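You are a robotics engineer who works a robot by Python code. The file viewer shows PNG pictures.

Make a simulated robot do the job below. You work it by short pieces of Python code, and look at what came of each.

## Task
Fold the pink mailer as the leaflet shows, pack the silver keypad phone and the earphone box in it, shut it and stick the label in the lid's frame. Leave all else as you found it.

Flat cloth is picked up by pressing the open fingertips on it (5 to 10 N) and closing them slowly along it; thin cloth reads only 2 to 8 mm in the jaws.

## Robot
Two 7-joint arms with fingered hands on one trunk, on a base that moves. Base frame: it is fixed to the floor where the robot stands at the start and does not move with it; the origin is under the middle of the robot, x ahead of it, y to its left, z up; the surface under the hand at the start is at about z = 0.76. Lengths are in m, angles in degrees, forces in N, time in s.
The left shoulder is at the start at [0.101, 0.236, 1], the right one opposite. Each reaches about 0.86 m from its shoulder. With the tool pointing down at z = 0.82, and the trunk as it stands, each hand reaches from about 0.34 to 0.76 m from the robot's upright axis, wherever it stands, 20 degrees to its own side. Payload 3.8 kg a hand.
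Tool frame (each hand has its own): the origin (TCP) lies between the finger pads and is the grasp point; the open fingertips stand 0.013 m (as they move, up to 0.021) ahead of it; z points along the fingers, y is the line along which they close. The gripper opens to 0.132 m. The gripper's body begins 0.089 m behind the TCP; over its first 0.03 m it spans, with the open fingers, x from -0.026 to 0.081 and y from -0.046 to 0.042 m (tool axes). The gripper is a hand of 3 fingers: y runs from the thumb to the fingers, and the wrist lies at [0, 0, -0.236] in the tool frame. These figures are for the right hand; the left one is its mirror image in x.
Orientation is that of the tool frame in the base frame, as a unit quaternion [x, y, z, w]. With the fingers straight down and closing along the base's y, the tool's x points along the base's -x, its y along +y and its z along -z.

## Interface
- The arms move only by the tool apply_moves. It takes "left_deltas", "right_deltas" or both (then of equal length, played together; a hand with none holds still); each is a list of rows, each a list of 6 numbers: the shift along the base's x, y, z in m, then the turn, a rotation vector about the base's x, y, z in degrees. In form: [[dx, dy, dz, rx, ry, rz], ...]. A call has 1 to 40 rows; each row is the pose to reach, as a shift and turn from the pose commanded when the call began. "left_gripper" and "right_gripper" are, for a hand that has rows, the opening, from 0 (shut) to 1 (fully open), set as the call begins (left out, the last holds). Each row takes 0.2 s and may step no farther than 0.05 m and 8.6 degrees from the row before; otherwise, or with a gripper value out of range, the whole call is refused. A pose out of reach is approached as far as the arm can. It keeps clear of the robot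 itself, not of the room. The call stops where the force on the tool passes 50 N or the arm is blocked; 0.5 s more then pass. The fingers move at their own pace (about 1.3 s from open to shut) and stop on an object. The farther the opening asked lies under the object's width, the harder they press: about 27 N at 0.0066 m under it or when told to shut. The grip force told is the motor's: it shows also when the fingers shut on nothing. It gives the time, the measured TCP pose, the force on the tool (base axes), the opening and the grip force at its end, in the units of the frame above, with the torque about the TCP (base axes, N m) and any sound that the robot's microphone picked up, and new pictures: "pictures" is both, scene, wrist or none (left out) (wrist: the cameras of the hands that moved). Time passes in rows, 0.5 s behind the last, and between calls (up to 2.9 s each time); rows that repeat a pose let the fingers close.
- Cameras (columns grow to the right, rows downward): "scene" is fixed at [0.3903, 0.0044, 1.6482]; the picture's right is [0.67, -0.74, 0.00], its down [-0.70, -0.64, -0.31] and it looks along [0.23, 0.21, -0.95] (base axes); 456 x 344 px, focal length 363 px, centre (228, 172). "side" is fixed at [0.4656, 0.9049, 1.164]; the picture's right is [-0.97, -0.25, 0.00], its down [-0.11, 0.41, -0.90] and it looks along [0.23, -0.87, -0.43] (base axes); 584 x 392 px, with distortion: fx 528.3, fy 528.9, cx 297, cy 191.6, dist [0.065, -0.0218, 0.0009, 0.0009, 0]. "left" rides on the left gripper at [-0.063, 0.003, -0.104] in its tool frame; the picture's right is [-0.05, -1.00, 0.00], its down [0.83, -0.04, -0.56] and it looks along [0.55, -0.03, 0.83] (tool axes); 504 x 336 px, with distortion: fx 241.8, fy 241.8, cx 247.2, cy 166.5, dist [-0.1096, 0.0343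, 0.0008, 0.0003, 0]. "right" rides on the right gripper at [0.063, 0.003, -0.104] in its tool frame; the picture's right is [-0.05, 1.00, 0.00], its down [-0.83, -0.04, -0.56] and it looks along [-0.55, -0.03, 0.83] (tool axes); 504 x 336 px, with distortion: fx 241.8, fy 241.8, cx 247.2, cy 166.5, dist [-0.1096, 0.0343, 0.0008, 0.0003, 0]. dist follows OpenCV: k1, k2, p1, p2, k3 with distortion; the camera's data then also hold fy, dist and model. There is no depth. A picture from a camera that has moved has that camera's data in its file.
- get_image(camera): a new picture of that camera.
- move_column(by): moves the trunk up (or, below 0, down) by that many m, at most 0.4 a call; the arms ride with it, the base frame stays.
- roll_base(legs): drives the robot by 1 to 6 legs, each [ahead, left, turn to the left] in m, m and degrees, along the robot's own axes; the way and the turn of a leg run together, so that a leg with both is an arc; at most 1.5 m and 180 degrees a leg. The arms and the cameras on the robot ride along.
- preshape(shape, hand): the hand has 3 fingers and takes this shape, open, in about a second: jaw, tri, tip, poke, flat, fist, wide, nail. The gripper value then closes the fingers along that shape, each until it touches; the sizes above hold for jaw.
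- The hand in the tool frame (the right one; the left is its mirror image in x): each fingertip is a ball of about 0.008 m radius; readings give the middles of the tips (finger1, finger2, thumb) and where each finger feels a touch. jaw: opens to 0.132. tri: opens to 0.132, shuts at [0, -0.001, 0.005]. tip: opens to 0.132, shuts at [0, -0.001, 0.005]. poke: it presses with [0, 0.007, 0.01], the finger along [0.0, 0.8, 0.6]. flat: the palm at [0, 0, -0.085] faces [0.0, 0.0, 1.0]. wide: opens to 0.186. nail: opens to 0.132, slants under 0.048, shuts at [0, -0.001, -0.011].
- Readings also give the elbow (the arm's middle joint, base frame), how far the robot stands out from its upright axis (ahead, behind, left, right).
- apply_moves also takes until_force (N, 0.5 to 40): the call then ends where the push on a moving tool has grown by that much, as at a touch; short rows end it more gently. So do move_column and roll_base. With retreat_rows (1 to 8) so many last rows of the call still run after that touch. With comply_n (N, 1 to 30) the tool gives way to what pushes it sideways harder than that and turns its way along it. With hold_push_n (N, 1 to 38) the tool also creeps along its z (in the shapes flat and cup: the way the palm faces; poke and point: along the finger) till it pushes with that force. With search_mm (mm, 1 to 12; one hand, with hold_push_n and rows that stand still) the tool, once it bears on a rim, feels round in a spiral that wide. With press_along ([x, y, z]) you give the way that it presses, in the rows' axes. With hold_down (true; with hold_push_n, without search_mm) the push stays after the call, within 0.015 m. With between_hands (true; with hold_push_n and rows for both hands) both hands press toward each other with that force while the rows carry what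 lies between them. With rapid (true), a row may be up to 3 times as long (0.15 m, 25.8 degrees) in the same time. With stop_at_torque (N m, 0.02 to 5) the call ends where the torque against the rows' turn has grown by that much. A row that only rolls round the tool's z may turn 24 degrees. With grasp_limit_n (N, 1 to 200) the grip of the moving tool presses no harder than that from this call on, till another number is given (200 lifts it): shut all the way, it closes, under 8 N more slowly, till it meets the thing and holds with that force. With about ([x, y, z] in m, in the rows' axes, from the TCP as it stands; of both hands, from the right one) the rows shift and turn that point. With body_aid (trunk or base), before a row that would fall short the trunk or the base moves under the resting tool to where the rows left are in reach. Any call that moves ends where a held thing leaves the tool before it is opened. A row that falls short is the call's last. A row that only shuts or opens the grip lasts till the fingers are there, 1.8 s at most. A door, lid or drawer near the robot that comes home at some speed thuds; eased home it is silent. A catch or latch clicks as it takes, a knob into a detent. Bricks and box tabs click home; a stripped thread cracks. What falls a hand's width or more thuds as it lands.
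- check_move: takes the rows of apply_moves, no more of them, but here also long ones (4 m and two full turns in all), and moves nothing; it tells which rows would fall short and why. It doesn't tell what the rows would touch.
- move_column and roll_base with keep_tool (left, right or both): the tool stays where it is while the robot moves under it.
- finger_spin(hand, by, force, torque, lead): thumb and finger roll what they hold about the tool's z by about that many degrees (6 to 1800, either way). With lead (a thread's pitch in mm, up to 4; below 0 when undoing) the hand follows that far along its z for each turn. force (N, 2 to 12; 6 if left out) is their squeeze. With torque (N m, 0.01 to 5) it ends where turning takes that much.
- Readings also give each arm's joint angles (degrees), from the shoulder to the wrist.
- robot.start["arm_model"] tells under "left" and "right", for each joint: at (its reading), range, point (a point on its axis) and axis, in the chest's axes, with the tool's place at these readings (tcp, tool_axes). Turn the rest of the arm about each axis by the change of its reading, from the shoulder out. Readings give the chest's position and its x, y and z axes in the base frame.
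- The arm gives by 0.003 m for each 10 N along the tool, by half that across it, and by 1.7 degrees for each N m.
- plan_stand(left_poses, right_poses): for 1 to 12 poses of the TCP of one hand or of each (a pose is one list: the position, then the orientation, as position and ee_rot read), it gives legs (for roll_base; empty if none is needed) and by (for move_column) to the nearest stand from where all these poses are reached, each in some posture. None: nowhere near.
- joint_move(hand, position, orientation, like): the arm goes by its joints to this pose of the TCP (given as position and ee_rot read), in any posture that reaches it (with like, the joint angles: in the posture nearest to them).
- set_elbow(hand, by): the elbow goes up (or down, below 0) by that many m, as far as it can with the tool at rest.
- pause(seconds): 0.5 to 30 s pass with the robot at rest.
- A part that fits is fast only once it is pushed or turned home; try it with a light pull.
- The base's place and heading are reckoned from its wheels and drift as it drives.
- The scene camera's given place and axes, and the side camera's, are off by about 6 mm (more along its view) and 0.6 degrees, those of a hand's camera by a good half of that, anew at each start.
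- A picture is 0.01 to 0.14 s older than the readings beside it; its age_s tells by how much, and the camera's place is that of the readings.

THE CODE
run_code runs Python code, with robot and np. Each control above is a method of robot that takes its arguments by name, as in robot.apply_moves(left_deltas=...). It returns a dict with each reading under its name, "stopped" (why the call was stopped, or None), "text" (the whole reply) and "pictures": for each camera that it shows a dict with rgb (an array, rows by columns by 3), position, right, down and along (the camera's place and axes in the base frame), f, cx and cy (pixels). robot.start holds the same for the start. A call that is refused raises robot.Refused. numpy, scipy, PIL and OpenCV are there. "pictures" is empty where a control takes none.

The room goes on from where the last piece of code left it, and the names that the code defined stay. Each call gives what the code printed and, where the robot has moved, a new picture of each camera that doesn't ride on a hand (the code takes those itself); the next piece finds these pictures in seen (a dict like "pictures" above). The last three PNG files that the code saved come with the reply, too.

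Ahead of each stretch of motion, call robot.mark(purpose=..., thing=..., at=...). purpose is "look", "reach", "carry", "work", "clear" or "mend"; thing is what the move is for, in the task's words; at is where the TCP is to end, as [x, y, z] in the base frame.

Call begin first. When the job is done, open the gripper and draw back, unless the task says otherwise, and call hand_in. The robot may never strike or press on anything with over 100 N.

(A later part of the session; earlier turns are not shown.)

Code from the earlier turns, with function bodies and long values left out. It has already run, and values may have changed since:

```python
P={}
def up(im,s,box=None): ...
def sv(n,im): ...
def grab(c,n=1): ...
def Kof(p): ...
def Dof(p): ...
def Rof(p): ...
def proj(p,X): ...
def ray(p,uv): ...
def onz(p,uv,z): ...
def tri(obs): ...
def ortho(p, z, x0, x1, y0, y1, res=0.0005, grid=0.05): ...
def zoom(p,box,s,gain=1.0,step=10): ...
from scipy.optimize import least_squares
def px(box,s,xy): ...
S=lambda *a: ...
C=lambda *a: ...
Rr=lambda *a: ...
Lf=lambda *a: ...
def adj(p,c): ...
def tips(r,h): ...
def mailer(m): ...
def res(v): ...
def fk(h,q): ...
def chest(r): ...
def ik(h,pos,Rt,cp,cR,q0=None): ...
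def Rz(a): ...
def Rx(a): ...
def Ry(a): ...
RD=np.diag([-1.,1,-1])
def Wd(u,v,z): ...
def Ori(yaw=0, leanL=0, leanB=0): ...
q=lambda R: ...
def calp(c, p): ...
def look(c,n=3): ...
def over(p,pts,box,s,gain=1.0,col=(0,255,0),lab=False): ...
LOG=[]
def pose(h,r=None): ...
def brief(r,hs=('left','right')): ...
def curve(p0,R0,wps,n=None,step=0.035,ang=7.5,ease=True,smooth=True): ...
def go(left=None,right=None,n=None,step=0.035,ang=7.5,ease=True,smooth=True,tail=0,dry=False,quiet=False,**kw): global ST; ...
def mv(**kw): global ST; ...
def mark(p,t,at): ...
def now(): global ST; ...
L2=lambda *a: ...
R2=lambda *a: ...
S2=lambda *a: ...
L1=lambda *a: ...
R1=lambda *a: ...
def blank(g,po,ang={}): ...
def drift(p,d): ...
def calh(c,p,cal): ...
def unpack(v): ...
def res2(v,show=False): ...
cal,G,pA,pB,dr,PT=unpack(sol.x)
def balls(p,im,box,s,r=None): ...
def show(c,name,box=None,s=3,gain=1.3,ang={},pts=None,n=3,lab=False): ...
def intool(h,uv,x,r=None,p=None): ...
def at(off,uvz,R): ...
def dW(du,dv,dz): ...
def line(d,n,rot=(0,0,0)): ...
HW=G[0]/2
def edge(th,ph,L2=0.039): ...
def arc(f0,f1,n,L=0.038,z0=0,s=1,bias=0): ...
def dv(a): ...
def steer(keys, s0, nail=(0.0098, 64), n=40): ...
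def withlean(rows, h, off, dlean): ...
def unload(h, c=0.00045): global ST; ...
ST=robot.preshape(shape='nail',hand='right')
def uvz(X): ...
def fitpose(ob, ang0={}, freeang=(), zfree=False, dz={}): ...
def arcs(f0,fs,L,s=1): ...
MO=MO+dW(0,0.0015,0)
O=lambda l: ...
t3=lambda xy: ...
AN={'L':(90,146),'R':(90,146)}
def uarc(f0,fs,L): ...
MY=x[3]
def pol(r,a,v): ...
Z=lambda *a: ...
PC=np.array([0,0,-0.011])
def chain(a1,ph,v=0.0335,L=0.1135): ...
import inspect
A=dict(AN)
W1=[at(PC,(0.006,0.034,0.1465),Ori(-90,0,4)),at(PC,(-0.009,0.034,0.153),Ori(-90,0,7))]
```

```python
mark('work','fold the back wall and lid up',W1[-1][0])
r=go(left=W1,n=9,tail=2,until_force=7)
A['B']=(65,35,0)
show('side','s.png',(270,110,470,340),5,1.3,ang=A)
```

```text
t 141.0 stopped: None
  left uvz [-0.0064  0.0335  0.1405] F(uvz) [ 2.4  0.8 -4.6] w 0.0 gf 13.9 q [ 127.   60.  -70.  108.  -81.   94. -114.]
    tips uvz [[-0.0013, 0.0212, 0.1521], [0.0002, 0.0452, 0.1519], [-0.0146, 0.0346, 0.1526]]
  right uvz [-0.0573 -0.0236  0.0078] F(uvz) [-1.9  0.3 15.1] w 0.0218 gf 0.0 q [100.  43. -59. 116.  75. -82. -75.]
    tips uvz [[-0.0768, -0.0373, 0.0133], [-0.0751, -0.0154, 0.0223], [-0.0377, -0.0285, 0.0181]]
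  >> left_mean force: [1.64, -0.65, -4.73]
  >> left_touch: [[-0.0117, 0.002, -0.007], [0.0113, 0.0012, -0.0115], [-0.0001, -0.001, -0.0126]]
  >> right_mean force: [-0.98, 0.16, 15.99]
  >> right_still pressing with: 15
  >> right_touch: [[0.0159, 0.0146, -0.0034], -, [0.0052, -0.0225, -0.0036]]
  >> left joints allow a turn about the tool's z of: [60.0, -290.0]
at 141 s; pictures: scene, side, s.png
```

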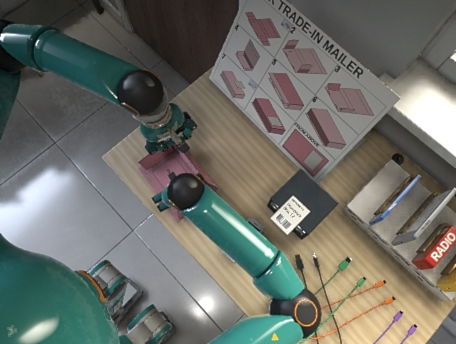

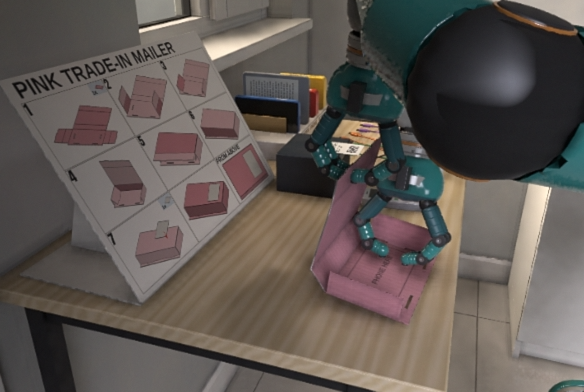

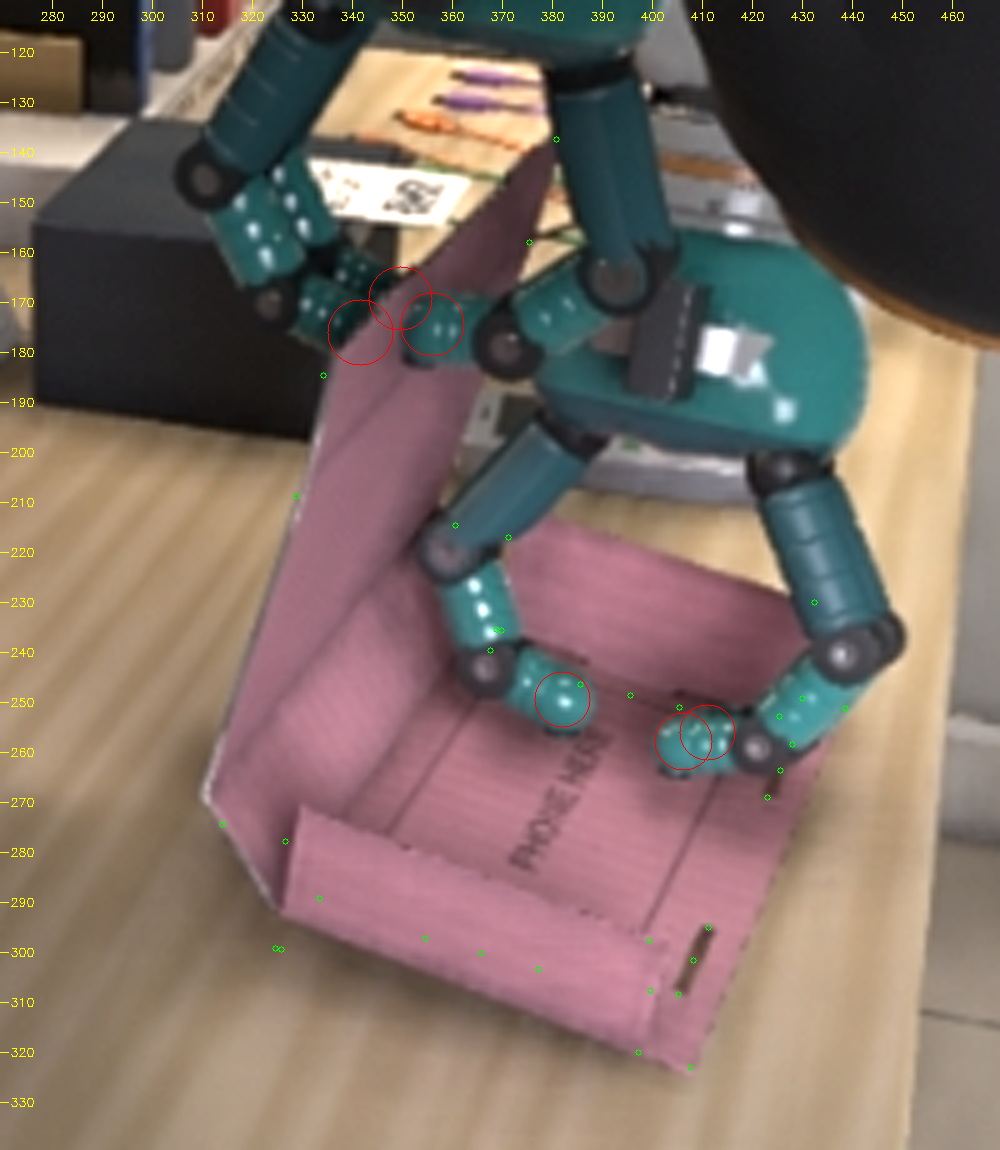

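```python
def onv(p,uv,v):
    a=uvz(onz(p,uv,0.76)); b=uvz(onz(p,uv,0.9)); t=(v-a[1])/(b[1]-a[1]); return a+t*(b-a)
q=[onv(P['side'],x,HW if HW<0.1 else HW/2) for x in [(407,324),(325.5,291.5),(310.5,268),(331.5,200),(338.5,177)]]
print(HW)
for a,b in zip(q,q[1:]):
    d=b-a; print(a.round(4),'len',round(np.hypot(d[0],d[2]),4),'ang',round(np.degrees(np.arctan2(d[2],d[0])),1))
print(q[-1])
```

```text
Traceback (most recent call last):
  File "code62", line 3, in <module>
    q=[onv(P['side'],x,HW if HW<0.1 else HW/2) for x in [(407,324),(325.5,291.5),(310.5,268),(331.5,200),(338.5,177)]]
       ~~~^^^^^^^^^^^^^^^^^^^^^^^^^^^^^^^^^^^^
  File "code62", line 2, in onv
    a=uvz(onz(p,uv,0.76)); b=uvz(onz(p,uv,0.9)); t=(v-a[1])/(b[1]-a[1]); return a+t*(b-a)
                                                      ~^^^
IndexError: index 1 is out of bounds for axis 0 with size 1
at 141 s; pictures: none, as the robot has not moved
```

```python
def onv(p,uv,v):
    a=np.ravel(uvz(np.ravel(onz(p,uv,0.76)))); b=np.ravel(uvz(np.ravel(onz(p,uv,0.9)))); t=(v-a[1])/(b[1]-a[1]); return a+t*(b-a)
def prof(p,pts,v=0.08885):
    q=[onv(p,x,v) for x in pts]
    for a,b in zip(q,q[1:]):
        d=b-a; print(a.round(4),'len',round(np.hypot(d[0],d[2]),4),'ang',round(np.degrees(np.arctan2(d[2],d[0])),1))
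    print(q[-1].round(4)); return q
prof(P['side'],[(407,324),(325.5,291.5),(310.5,268),(331.5,200),(338.5,177)])
print(HW)
```

```text
[-0.105   0.0888 -0.0016] len 0.1051 ang 7.3
[-0.0008  0.0888  0.0118] len 0.0356 ang 53.9
[0.0202 0.0888 0.0405] len 0.1024 ang 104.0
[-0.0047  0.0889  0.1399] len 0.0311 ang 103.8
[-0.0121  0.0888  0.1701]
0.08887355437920294
at 141 s; pictures: none, as the robot has not moved
```

```python
mark('work','hold the mailer down',pose('right')[0])
r=mv(right_deltas=[[0.]*6]*4,hold_push_n=27,press_along=[0,0,-1],hold_down=True)
unload('left',0.0003)
W1=[at(PC,(-0.010,0.034,0.158),Ori(-90,0,7))]
mark('work','fold the back wall and lid up',W1[-1][0])
r=go(left=W1,n=4,tail=2,until_force=8,left_gripper=0,grasp_limit_n=24)
show('side','s.png',(270,110,470,340),5,1.3,ang=A)
```

```text
t 142.1 stopped: None
  left uvz [-0.0074  0.0328  0.1391] F(uvz) [ 1.8  0.1 -6.8] w 0.0 gf 14.1 q [ 127.   60.  -70.  108.  -81.   94. -114.]
    tips uvz [[-0.0023, 0.0205, 0.1507], [-0.0008, 0.0445, 0.1505], [-0.0156, 0.0339, 0.1513]]
  right uvz [-0.0573 -0.0224  0.006 ] F(uvz) [-3.6  0.2 24.7] w 0.0222 gf 0.1 q [100.  43. -60. 116.  75. -82. -75.]
    tips uvz [[-0.077, -0.0374, 0.012], [-0.075, -0.0141, 0.0205], [-0.0377, -0.0275, 0.0163]]
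  >> left_mean force: [2.22, -0.2, -6.36]
  >> left_touch: [[-0.0113, 0.0007, -0.0077], [0.0115, 0.0008, -0.0113], [0.0, -0.0014, -0.0128]]
  >> right_mean force: [-3.18, 0.21, 22.23]
  >> right_still pressing with: 27
  >> right_touch: [[0.0161, 0.0143, -0.0038], -, [0.0052, -0.0222, -0.0037]]
  >> right joints allow a turn about the tool's z of: [260.0, -100.0]
t 143.7 stopped: None
  left uvz [-0.0079  0.0348  0.1443] F(uvz) [  1.4  -1.7 -10.9] w 0.0 gf 24.6 q [ 127.   60.  -70.  108.  -80.   95. -114.]
    tips uvz [[-0.0025, 0.0232, 0.1554], [-0.0013, 0.0465, 0.1557], [-0.0161, 0.0359, 0.1564]]
  right uvz [-0.0581 -0.0221  0.007 ] F(uvz) [-2.8 -0.8 28.7] w 0.0228 gf 0.1 q [100.  43. -60. 116.  75. -82. -75.]
    tips uvz [[-0.0777, -0.0373, 0.0129], [-0.0759, -0.014, 0.0215], [-0.0385, -0.0271, 0.0174]]
  >> left_mean force: [1.82, -2.53, -10.88]
  >> left_touch: [[-0.0117, 0.0023, -0.0077], [0.0114, 0.0018, -0.0101], [0.0007, -0.0001, -0.0109]]
  >> right_mean force: [-3.57, 0.56, 28.79]
  >> right_still pressing with: 27
  >> right_touch: [[0.016, 0.0138, -0.0044], -, [0.0045, -0.0216, -0.0041]]
  >> left joints allow a turn about the tool's z of: [60.0, -290.0]
at 144 s; pictures: scene, side, s.png
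```

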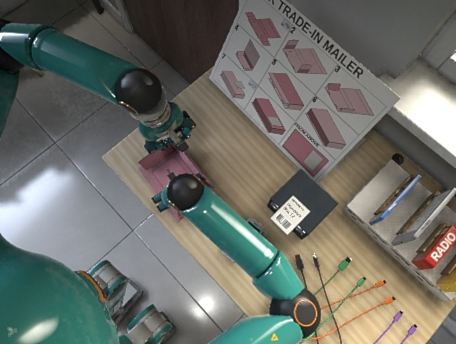

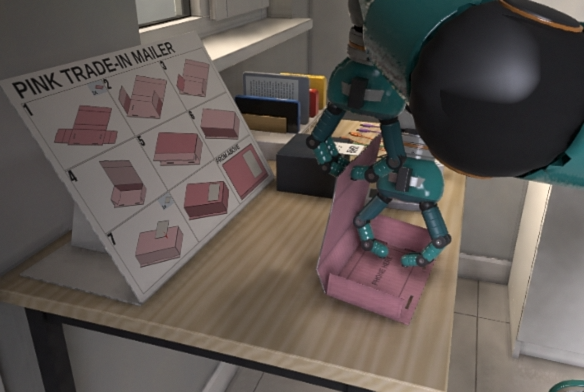

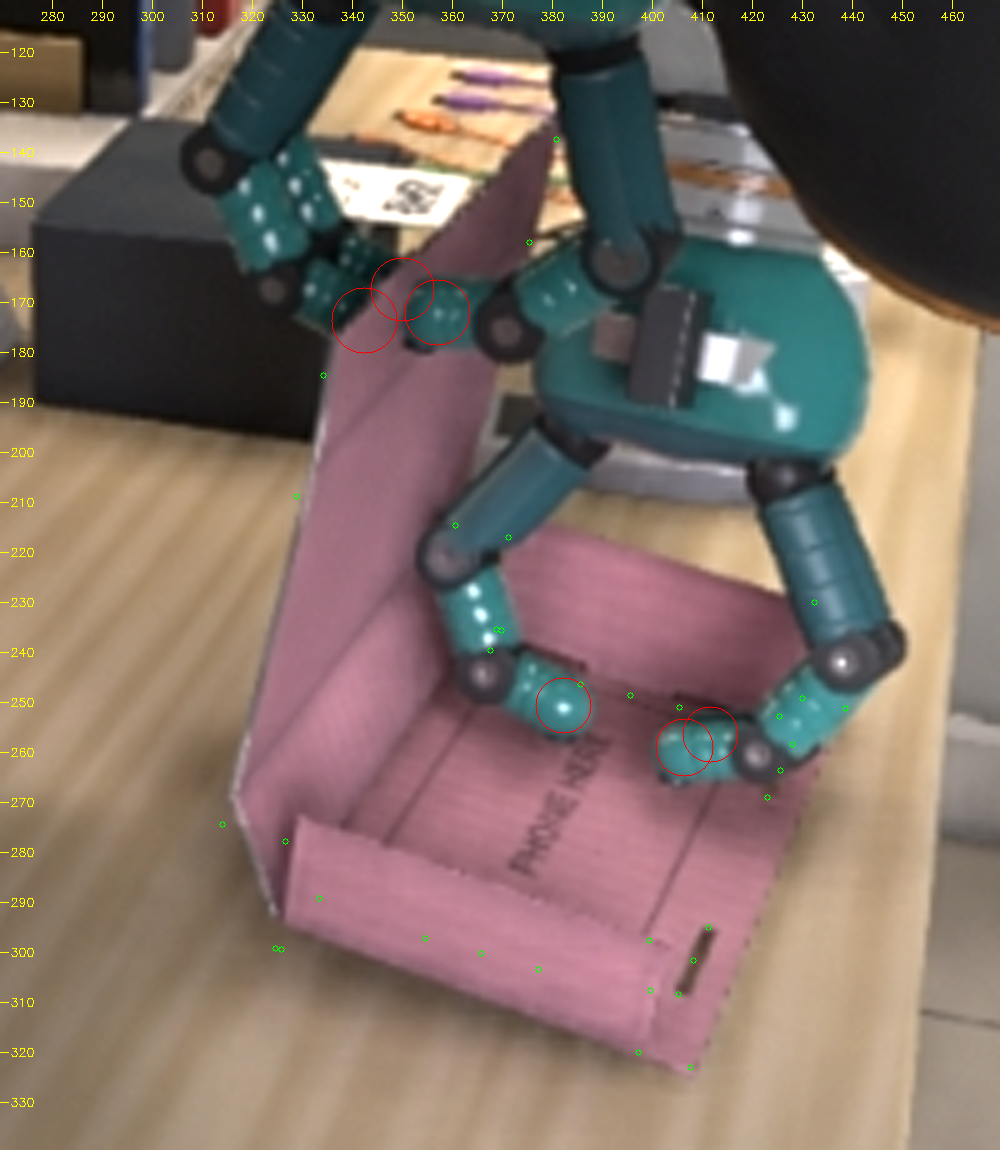

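```python
prof(P['side'],[(407,324),(324.5,292.5),(316.5,268.5),(333.5,198),(339.5,175)])
prof(P['side'],[(407,324),(326.5,294)])
show('right','r.png',None,2,1.3,ang=A)
show('left','l.png',None,2,1.3,ang=A)
```

```text
[-0.105   0.0888 -0.0016] len 0.1062 ang 6.2
[0.0005 0.0888 0.0099] len 0.0342 ang 70.3
[0.0121 0.0888 0.0421] len 0.1026 ang 100.7
[-0.007   0.0889  0.1429] len 0.0304 ang 101.6
[-0.0132  0.0888  0.1727]
[-0.105   0.0888 -0.0016] len 0.1033 ang 5.6
[-0.0022  0.0888  0.0085]
at 144 s; pictures: r.png, l.png
```

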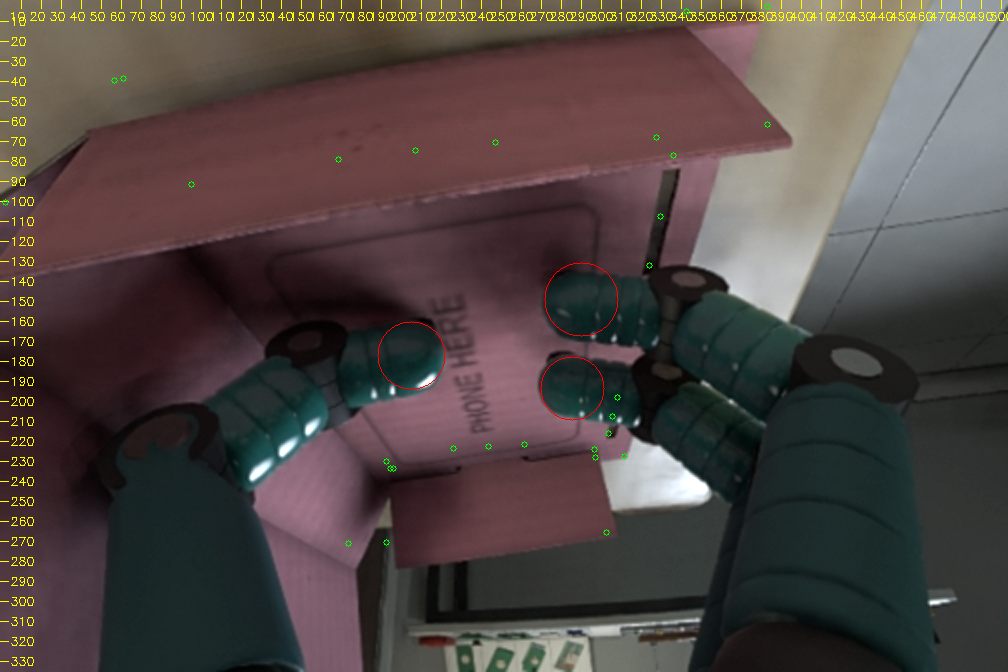

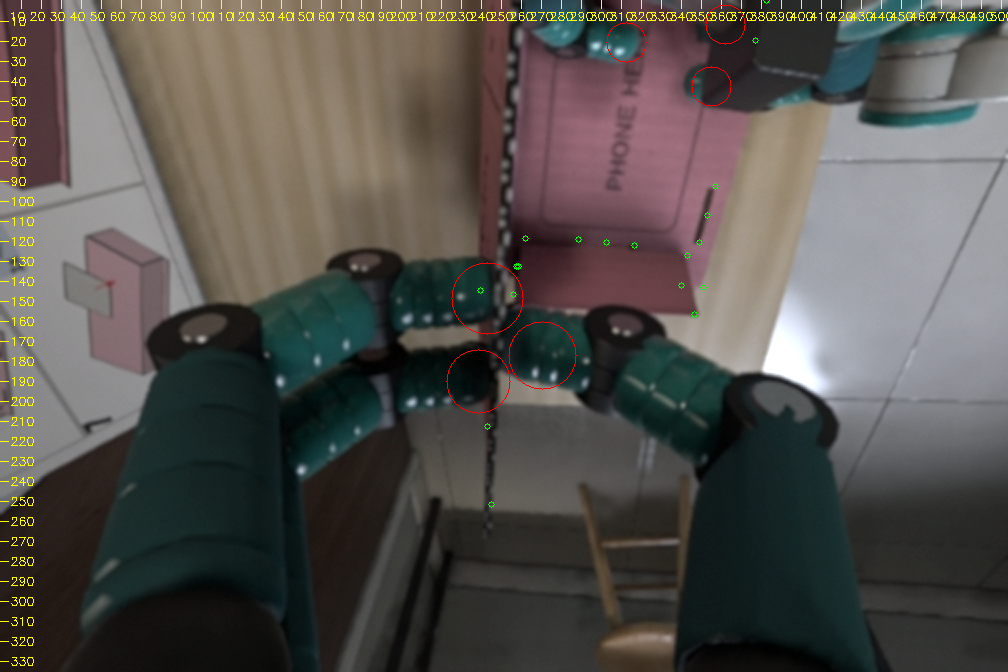

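```python
unload('left',0.0003)
W1=[at(PC,(0.020,0.034,0.1435),Ori(-90,0,0)),at(PC,(0.058,0.034,0.1315),Ori(-90,0,-9))]
mark('work','fold the back wall and lid up',W1[-1][0])
r=go(left=W1,n=6)
show('side','s.png',(270,110,470,340),5,1.3,ang=A)
```

```text
t 145.4 stopped: None
  left uvz [0.0549 0.0328 0.1215] F(uvz) [-2.2  2.1 -0.9] w 0.0 gf 23.7 q [ 126.   46.  -73.   74.  -76.  104. -132.]
    tips uvz [[0.0631, 0.0212, 0.1307], [0.0644, 0.0445, 0.1307], [0.0503, 0.034, 0.1354]]
  right uvz [-0.0587 -0.0226  0.0027] F(uvz) [-2.1  1.8 26. ] w 0.0213 gf 0.0 q [ 99.  43. -60. 116.  75. -82. -76.]
    tips uvz [[-0.0773, -0.0368, 0.01], [-0.0764, -0.0144, 0.0173], [-0.0376, -0.0269, 0.0142]]
  >> left_touch: [[-0.012, 0.0016, -0.0089], [0.0116, 0.0018, -0.0107], [0.0006, 0.0, -0.0085]]
  >> right_still pressing with: 27
  >> right_touch: [[0.0162, 0.0132, -0.004], -, -]
  >> left joints allow a turn about the tool's z of: [40.0, -330.0]
at 145 s; pictures: scene, side, s.png
```

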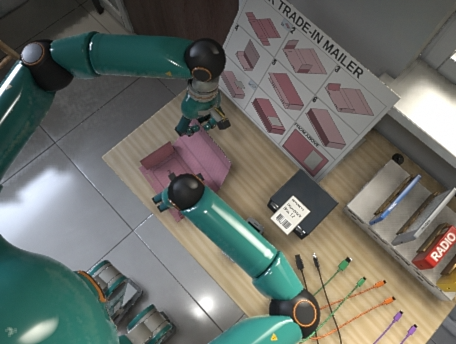

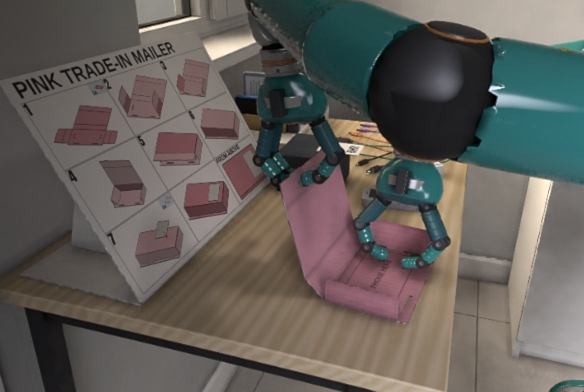

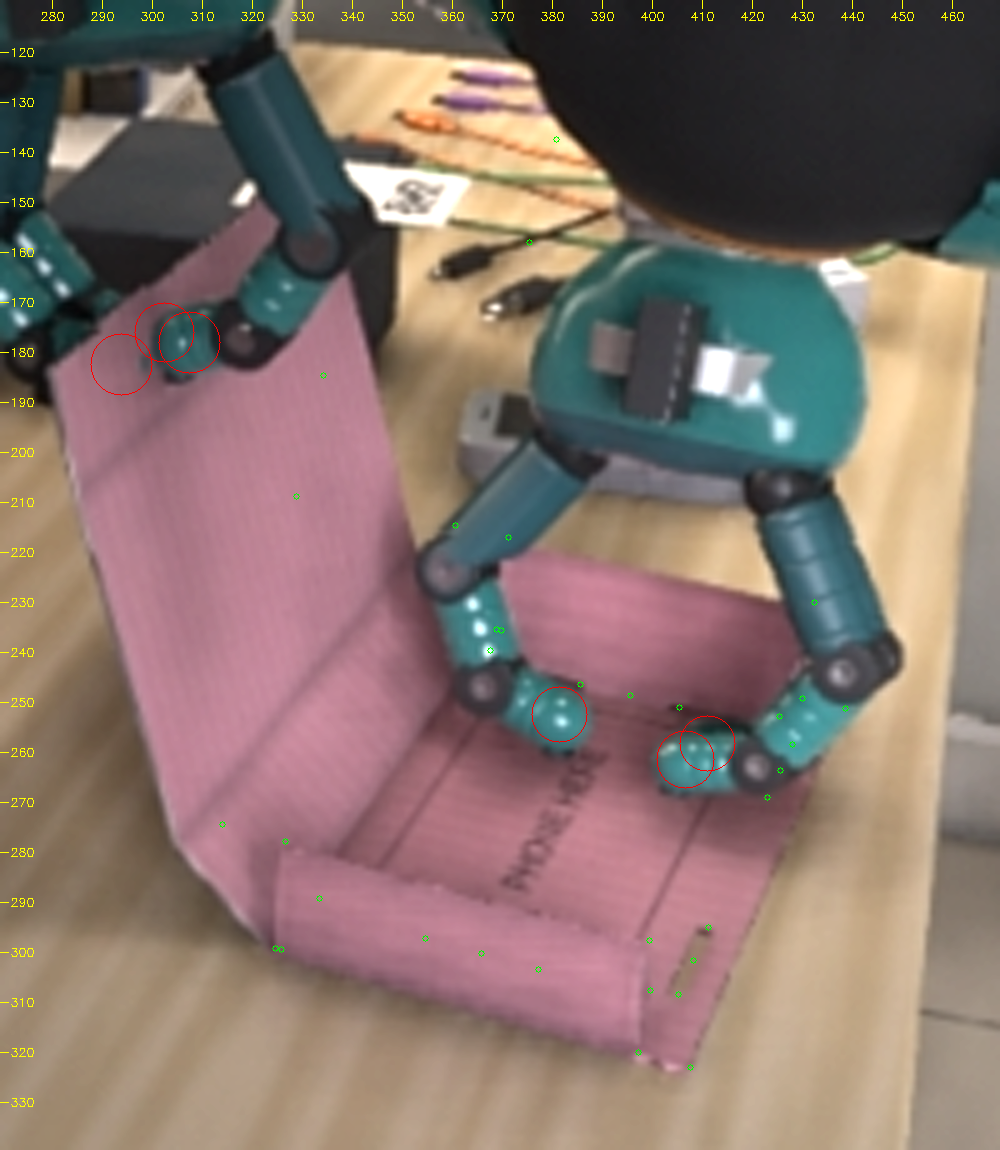

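```python
unload('right',0.0003)
Rph=Rz(0)@RD
WL=[at(PC,(0.066,0.034,0.138),Ori(-90,0,-10)),at(PC,(0.082,0.036,0.175),Ori(-85,2,-12)),(Wd(0.105,0.045,0.185),Ori(-45,12,-14)),(Wd(0.115,0.05,0.185),Ori(0,25,-15))]
WR=[(Wd(-0.0587,-0.024,0.018),Ori(90,-20)),(Wd(-0.06,-0.035,0.068),Ori(86,-18)),(Wd(-0.04,-0.13,0.105),Ori(50,-8)),(np.array([0.508,0.061,0.855]),Rph)]
go(left=WL,right=WR,dry=True)
```

```text
16 every row is in reach
left fingertips at the last pose, as now bent (base frame): [[0.701, 0.312, 0.947], [0.679, 0.319, 0.954], [0.689, 0.304, 0.959]]
right fingertips at the last pose, as now bent (base frame): [[0.497, 0.078, 0.86], [0.521, 0.078, 0.859], [0.509, 0.039, 0.861]]
at 145 s; pictures: scene, side
```

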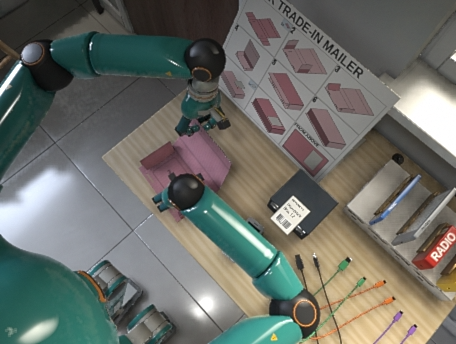

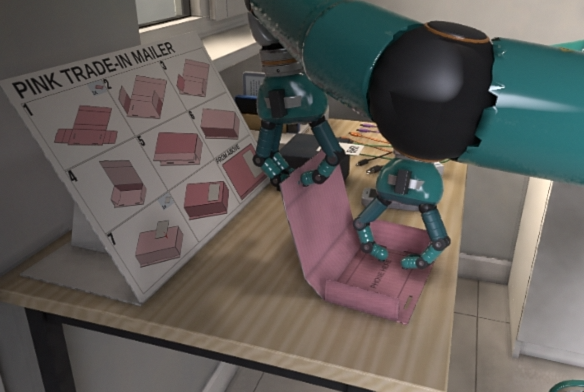

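```python
mark('reach','silver keypad phone',WR[-1][0])
r=go(left=WL,right=WR,left_gripper=0.4)
ST=robot.preshape(shape='jaw',hand='right'); brief(ST,('right',))
A['B']=(30,35,0)
show('side','s.png',(240,110,470,340),4,1.3,ang=A)
show('right','r.png',None,2,1.3,ang=A)
```

```text
t 149.1 stopped: None
  left uvz [0.1175 0.0506 0.1843] F(uvz) [-0.5  0.7 -0.3] w 0.0523 gf 0.0 q [132.  34. -74.  23. -61. 113. -76.]
    tips uvz [[0.1307, 0.0828, 0.1744], [0.1077, 0.0857, 0.1787], [0.1194, 0.0221, 0.2063]]
  right uvz [-0.0124 -0.2227  0.0879] F(uvz) [-0.2 -0.7  0. ] w 0.0222 gf 0.1 q [ 106.   68.  -53.  120.   98. -102.  -13.]
    tips uvz [[-0.028, -0.2073, 0.0978], [-0.004, -0.2027, 0.0989], [-0.0087, -0.2419, 0.1003]]
  >> left joints allow a turn about the tool's z of: [90.0, -250.0]
  >> right joints allow a turn about the tool's z of: [180.0, -160.0]
t 150.1 stopped: None
  right uvz [-0.0124 -0.2231  0.0877] F(uvz) [ 0.5  0.1 -0.4] w 0.1281 gf 0.1 q [ 106.   68.  -53.  120.   98. -102.  -13.]
    tips uvz [[-0.0373, -0.154, 0.0815], [-0.0137, -0.1514, 0.082], [0.001, -0.2954, 0.083]]
at 150 s; pictures: scene, side, s.png, r.png
```

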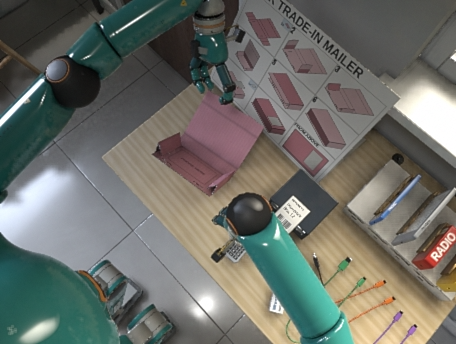

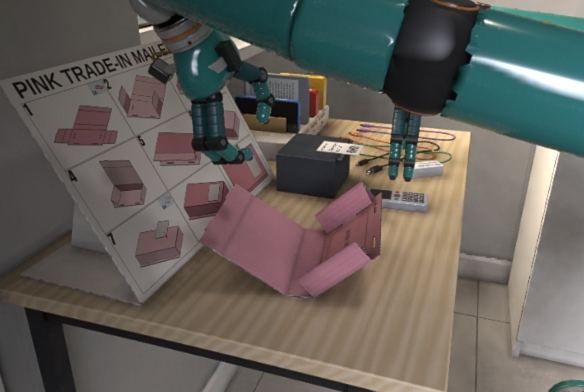

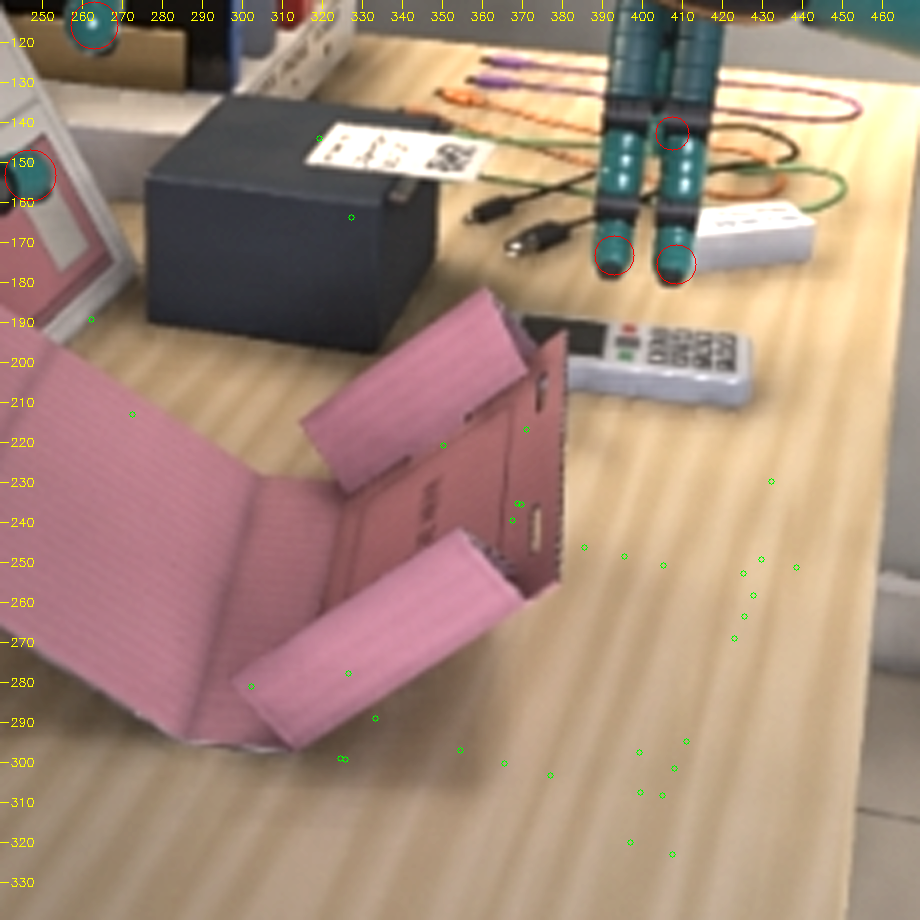

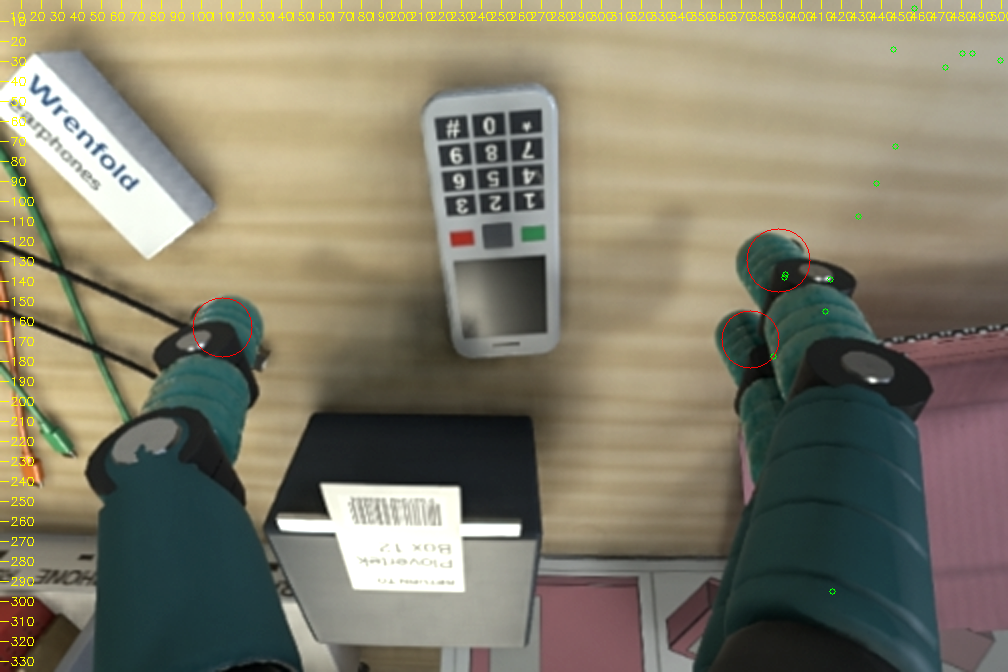

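```python
show('side','s.png',(190,170,400,320),6,1.4,pts={})
show('scene','c.png',(140,80,280,210),8,1.4,pts={})
show('left','l.png',None,2,1.3,pts={})
```

```text
at 150 s; pictures: s.png, c.png, l.png
```

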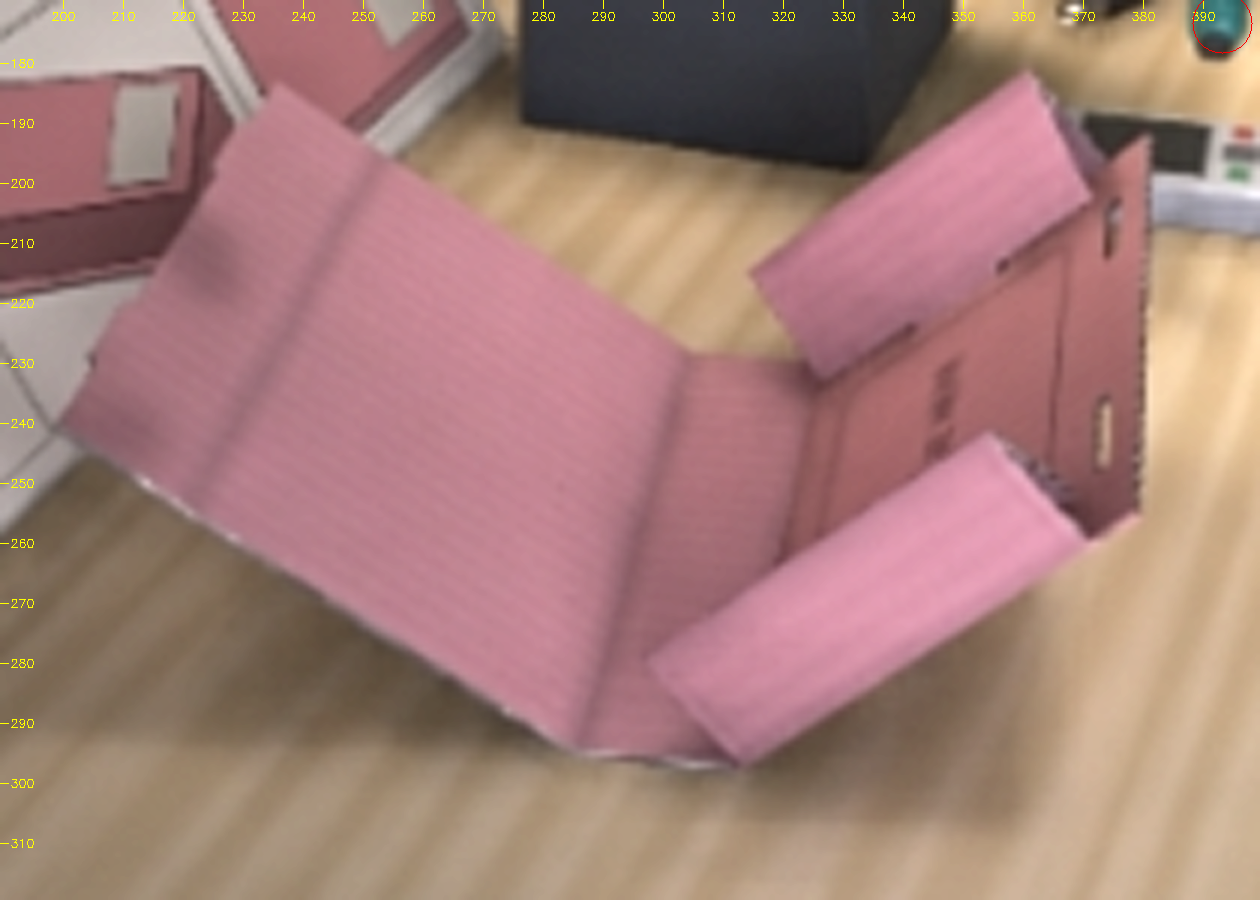

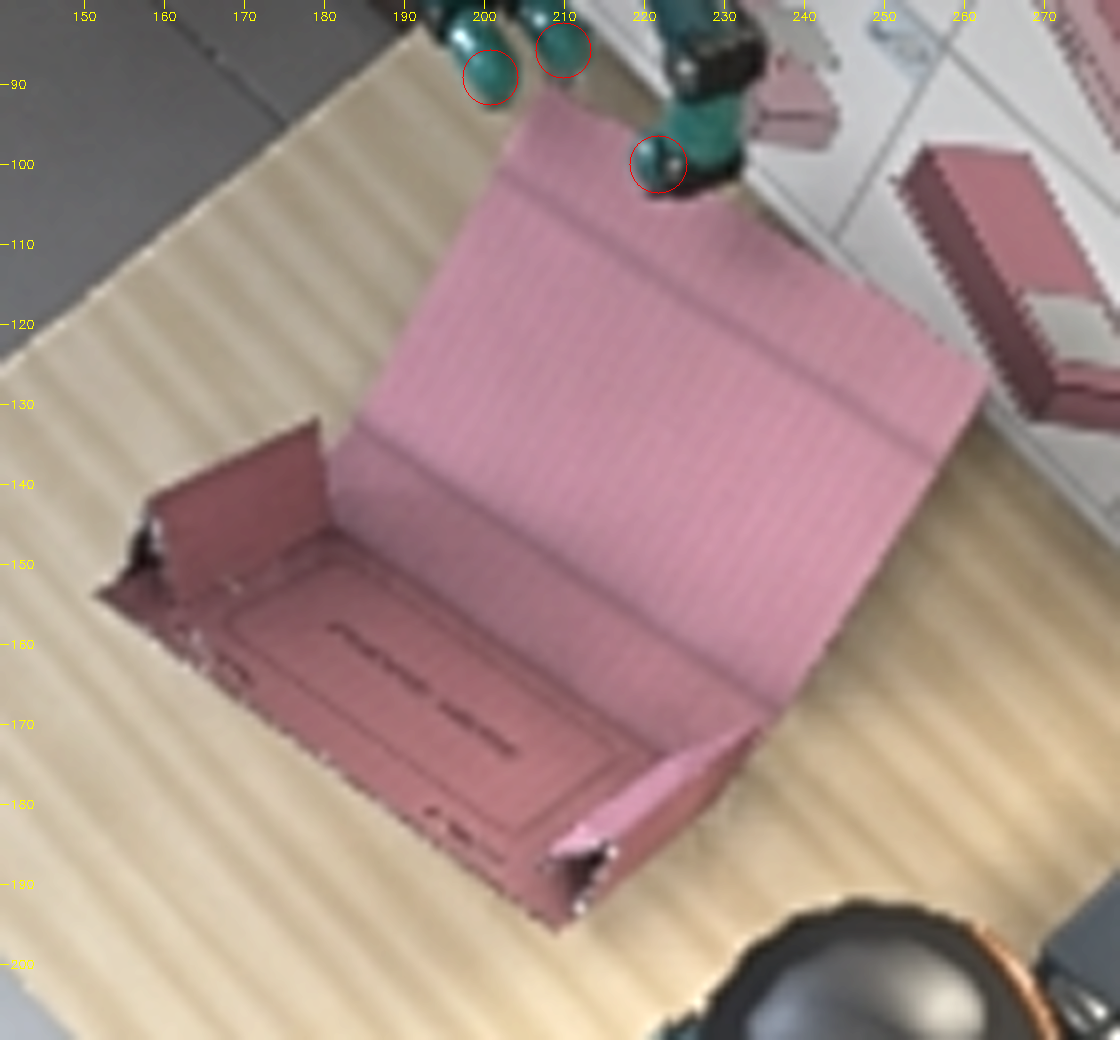

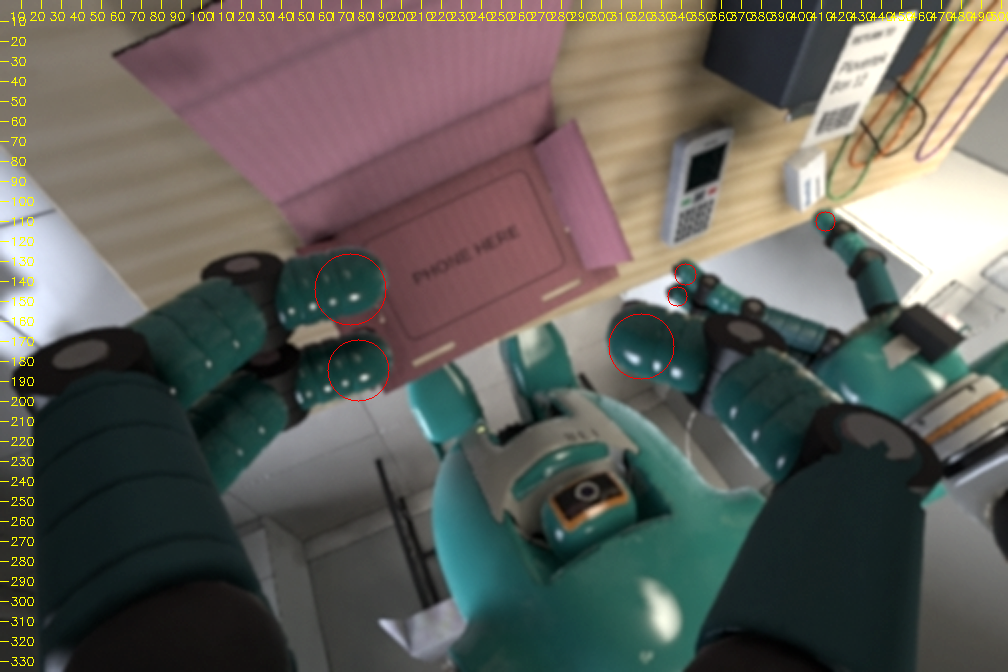

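```python
def tilted(v):
    B=blank(G,np.r_[0,0,0,0],dict(AN,B=tuple(v[5:8])))
    R=Rz(np.degrees(v[3]))@Ry(v[4]); return {k:R@x+v[:3] for k,x in B.items()}
ob=[(P['side'],dict(c1L=(313,297.5),c2L=(285.5,294.5),c3L=(222,254),FL=(199.5,241),FR=(235.5,183.5),c3R=(253,195),c2R=(304,228),BL=(379,255),BR=(380.5,192),LmB=(297,280),LmF=(354.5,241.5),LbF=(371,260),RmF=(361,181.5),RmB=(314.5,215))),
    (P['scene'],dict(BL=(151.5,154),BR=(209,196),c2L=(184,131.5),c2R=(237,169),c3L=(202,100.5),c3R=(256,138),FL=(207,90),FR=(263,126),LmB=(179,131.5),LmF=(158,142)))]
def f(v):
    B=tilted(v); return np.concatenate([(proj(p,[B[k] for k in o])-np.array(list(o.values()))).ravel() for p,o in ob])
s=least_squares(f,np.r_[MO,MY,35,35,35,0],x_scale=[.001]*3+[.01]+[1]*4)
print(s.x.round(4),np.degrees(s.x[3]),uvz(s.x[:3]),np.sqrt(np.mean(s.fun**2)))
TB=tilted(s.x); TV=s.x
for k in ['c1L','c2L','c3L','FL','FR','BL','BR']: print(k,TB[k].round(4),np.round(uvz(TB[k]),4))
show('right','r.png',(190,30,310,190),7,1.1,pts={})
show('side','s.png',(350,150,460,220),10,1.1,pts={})
```

```text
[ 0.6011  0.2773  0.7612  0.1034 42.2537 41.8832 33.4441 -1.521 ] 5.926984400305456 [[0.0392 0.0075 0.    ]] 0.4289361003301964
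c1L [0.5919 0.3657 0.7612] [[0.014  0.0927 0.    ]]
c2L [0.6275 0.3694 0.7609] [[ 0.0483  0.1029 -0.0002]]
c3L [0.7084 0.3778 0.8139] [[0.1263 0.126  0.0527]]
FL [0.7357 0.3806 0.8308] [[0.1526 0.1337 0.0696]]
FR [0.7541 0.2038 0.8308] [[ 0.2031 -0.0367  0.0696]]
BL [0.5142 0.3576 0.8322] [[-0.061   0.0705  0.071 ]]
BR [0.5325 0.1808 0.8322] [[-0.0105 -0.0999  0.071 ]]
at 150 s; pictures: r.png, s.png
```

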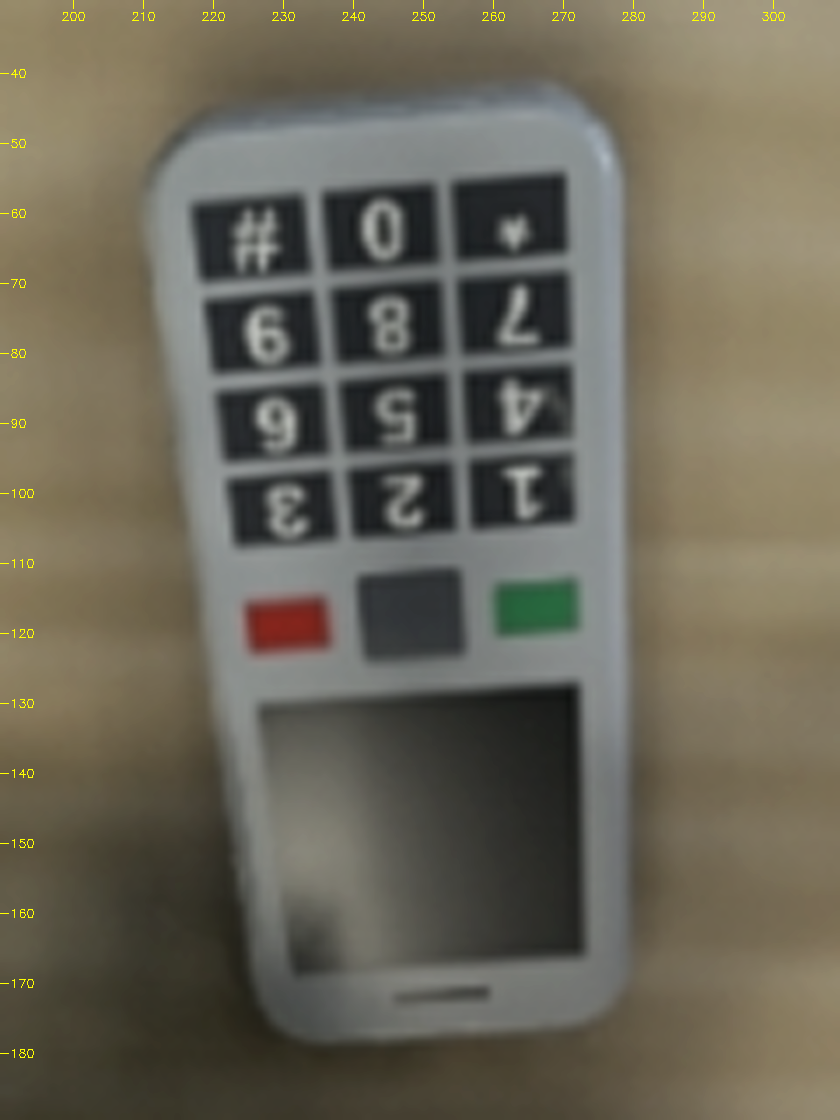

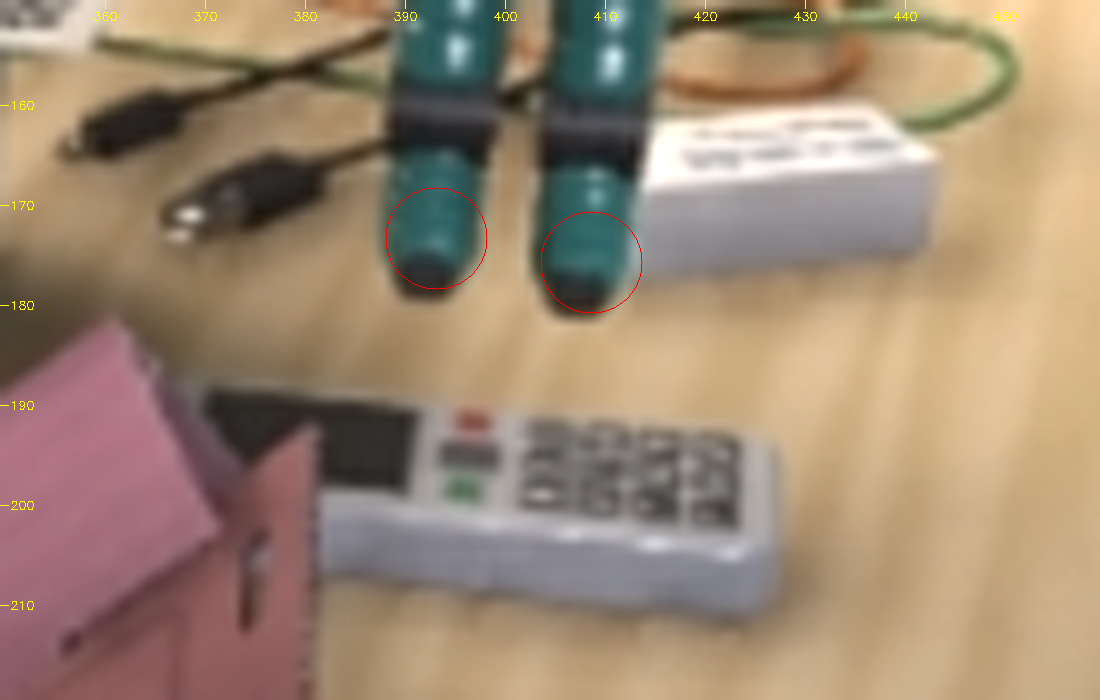

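```python
MO=np.array([TV[0],TV[1],0.7612]); MY=TV[3]
print(tri([(P['right'],(230.5,119)),(P['side'],(396.7,191.7))]),tri([(P['right'],(266,116.3)),(P['side'],(395.8,198.5))]))
for z in (0.7745,):
    for k,uv in dict(l1=(210.5,60),l2=(225,165),r1=(278.5,60),r2=(279.5,165),near=(244,45),far=(252.5,177),k1=(217,58.5),k2=(270.3,54.3),s1=(231.5,169),s2=(273,166),red=(230.5,119),green=(266,116.3)).items():
        print(k,np.round(onz(P['right'],uv,z),4))
print('side: near-left bottom',onz(P['side'],(424,211.5),0.7597),onz(P['side'],(385,207.5),0.7597))
show('right','r.png',(0,10,130,140),7,1.0,pts={})
print(pose('right'),tips(ST,'right'))
```

```text
(array([0.5157, 0.0472, 0.7741]), [array([-0. ,  0.5]), array([0.2, 0.1])]) (array([0.5149, 0.0748, 0.7739]), [array([-0. ,  0.4]), array([0.2, 0.1])])
l1 [[0.4708 0.0371 0.7745]]
l2 [[0.5575 0.0388 0.7745]]
r1 [[0.4732 0.0839 0.7745]]
r2 [[0.5599 0.0862 0.7745]]
near [[0.4624 0.0607 0.7745]]
far [[0.5716 0.0622 0.7745]]
k1 [[0.4701 0.0417 0.7745]]
k2 [[0.4692 0.0783 0.7745]]
s1 [[0.5619 0.0441 0.7745]]
s2 [[0.5606 0.0806 0.7745]]
red [[0.5152 0.0473 0.7745]]
green [[0.5143 0.0748 0.7745]]
side: near-left bottom [[0.4667 0.0827 0.7597]] [[0.5313 0.0849 0.7597]]
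(array([0.5081, 0.06  , 0.8489]), array([[-1.   , -0.002,  0.   ],
       [-0.002,  1.   , -0.002],
       [ 0.   , -0.002, -1.   ]])) [[ 0.4963  0.1326  0.8427]
 [ 0.52    0.1307  0.8432]
 [ 0.508  -0.0135  0.8441]]
at 150 s; pictures: r.png
```

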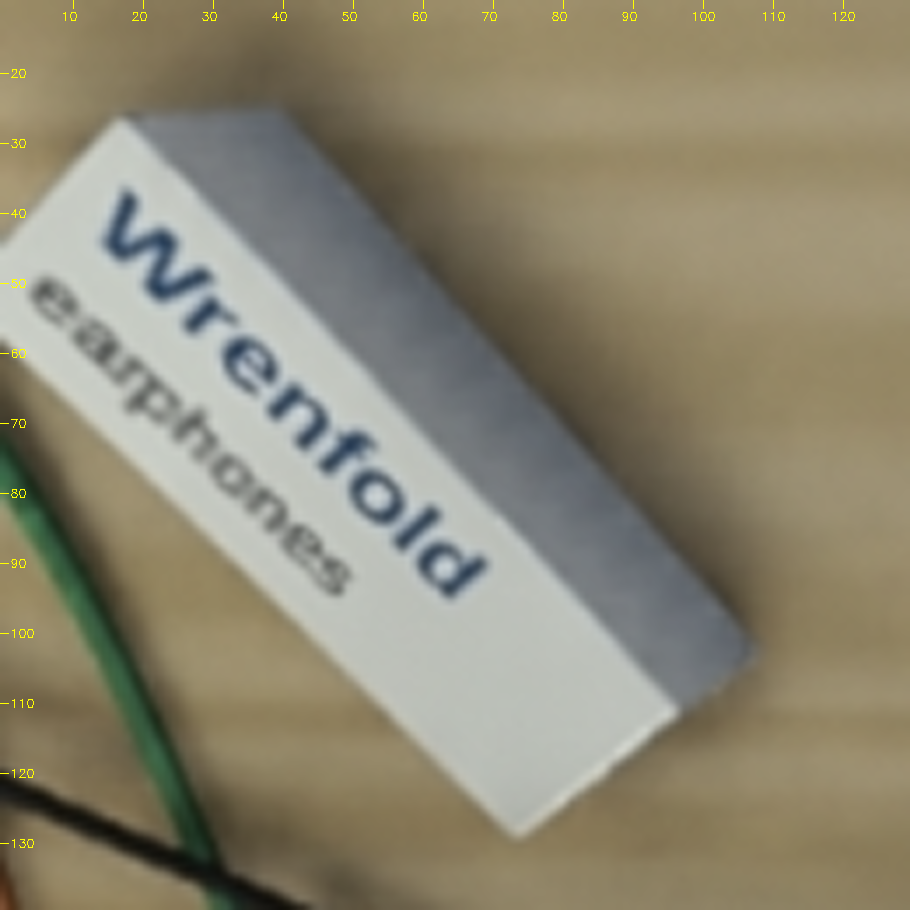

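```python
for uv in [(17,26.3),(96.8,111),(73.3,129.5)]: print('top',np.round(onz(P['right'],uv,0.778),4))
for uv in [(39.5,25),(108.5,102.5)]: print('bot',np.round(onz(P['right'],uv,0.7597),4))
print(tri([(P['right'],(17,26.3)),(P['side'],(443.5,165))]))
Rph=Rz(1.3)@RD; PH=np.array([0.5165,0.0615,0.7745])
mark('reach','silver keypad phone',PH)
r=go(right=[(PH+[0,0.0005,0.011],Rph)],right_gripper=0.53,n=5)
p,R=pose('right'); print(p,(tips(ST,'right')-p)@R, tips(ST,'right'))
show('right','r.png',None,2,1.2,pts={})
```

```text
top [[ 0.439 -0.088  0.778]]
top [[ 0.5003 -0.0554  0.778 ]]
top [[ 0.5142 -0.0819  0.778 ]]
bot [[ 0.4389 -0.087   0.7597]]
bot [[ 0.4999 -0.0549  0.7597]]
(array([ 0.4392, -0.0864,  0.7798]), [array([0.2, 0.3]), array([0.1, 0. ])])
t 151.6 stopped: None
  left uvz [0.0869 0.0196 0.1831] F(uvz) [ 1.1 -0.9  0.2] w 0.0523 gf 0.1 q [132.  34. -74.  23. -61. 113. -76.]
    tips uvz [[0.1086, 0.0467, 0.1732], [0.0873, 0.056, 0.1775], [0.0806, -0.0083, 0.205]]
  right uvz [-0.1052 -0.2043  0.024 ] F(uvz) [-0.1 -0.7  0.3] w 0.0745 gf 5.9 q [ 99.  66. -57. 119.  89. -98. -16.]
    tips uvz [[-0.113, -0.1608, 0.0188], [-0.0898, -0.1629, 0.0185], [-0.11, -0.2532, 0.0192]]
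  >> right joints allow a turn about the tool's z of: [190.0, -150.0]
[0.5176 0.0632 0.7852] [[ 0.0114  0.0427  0.005 ]
 [-0.0119  0.0426  0.0052]
 [ 0.0007 -0.0491  0.0051]] [[0.5053 0.1056 0.78  ]
 [0.5286 0.106  0.7797]
 [0.5179 0.0141 0.7804]]
at 152 s; pictures: scene, side, r.png
```

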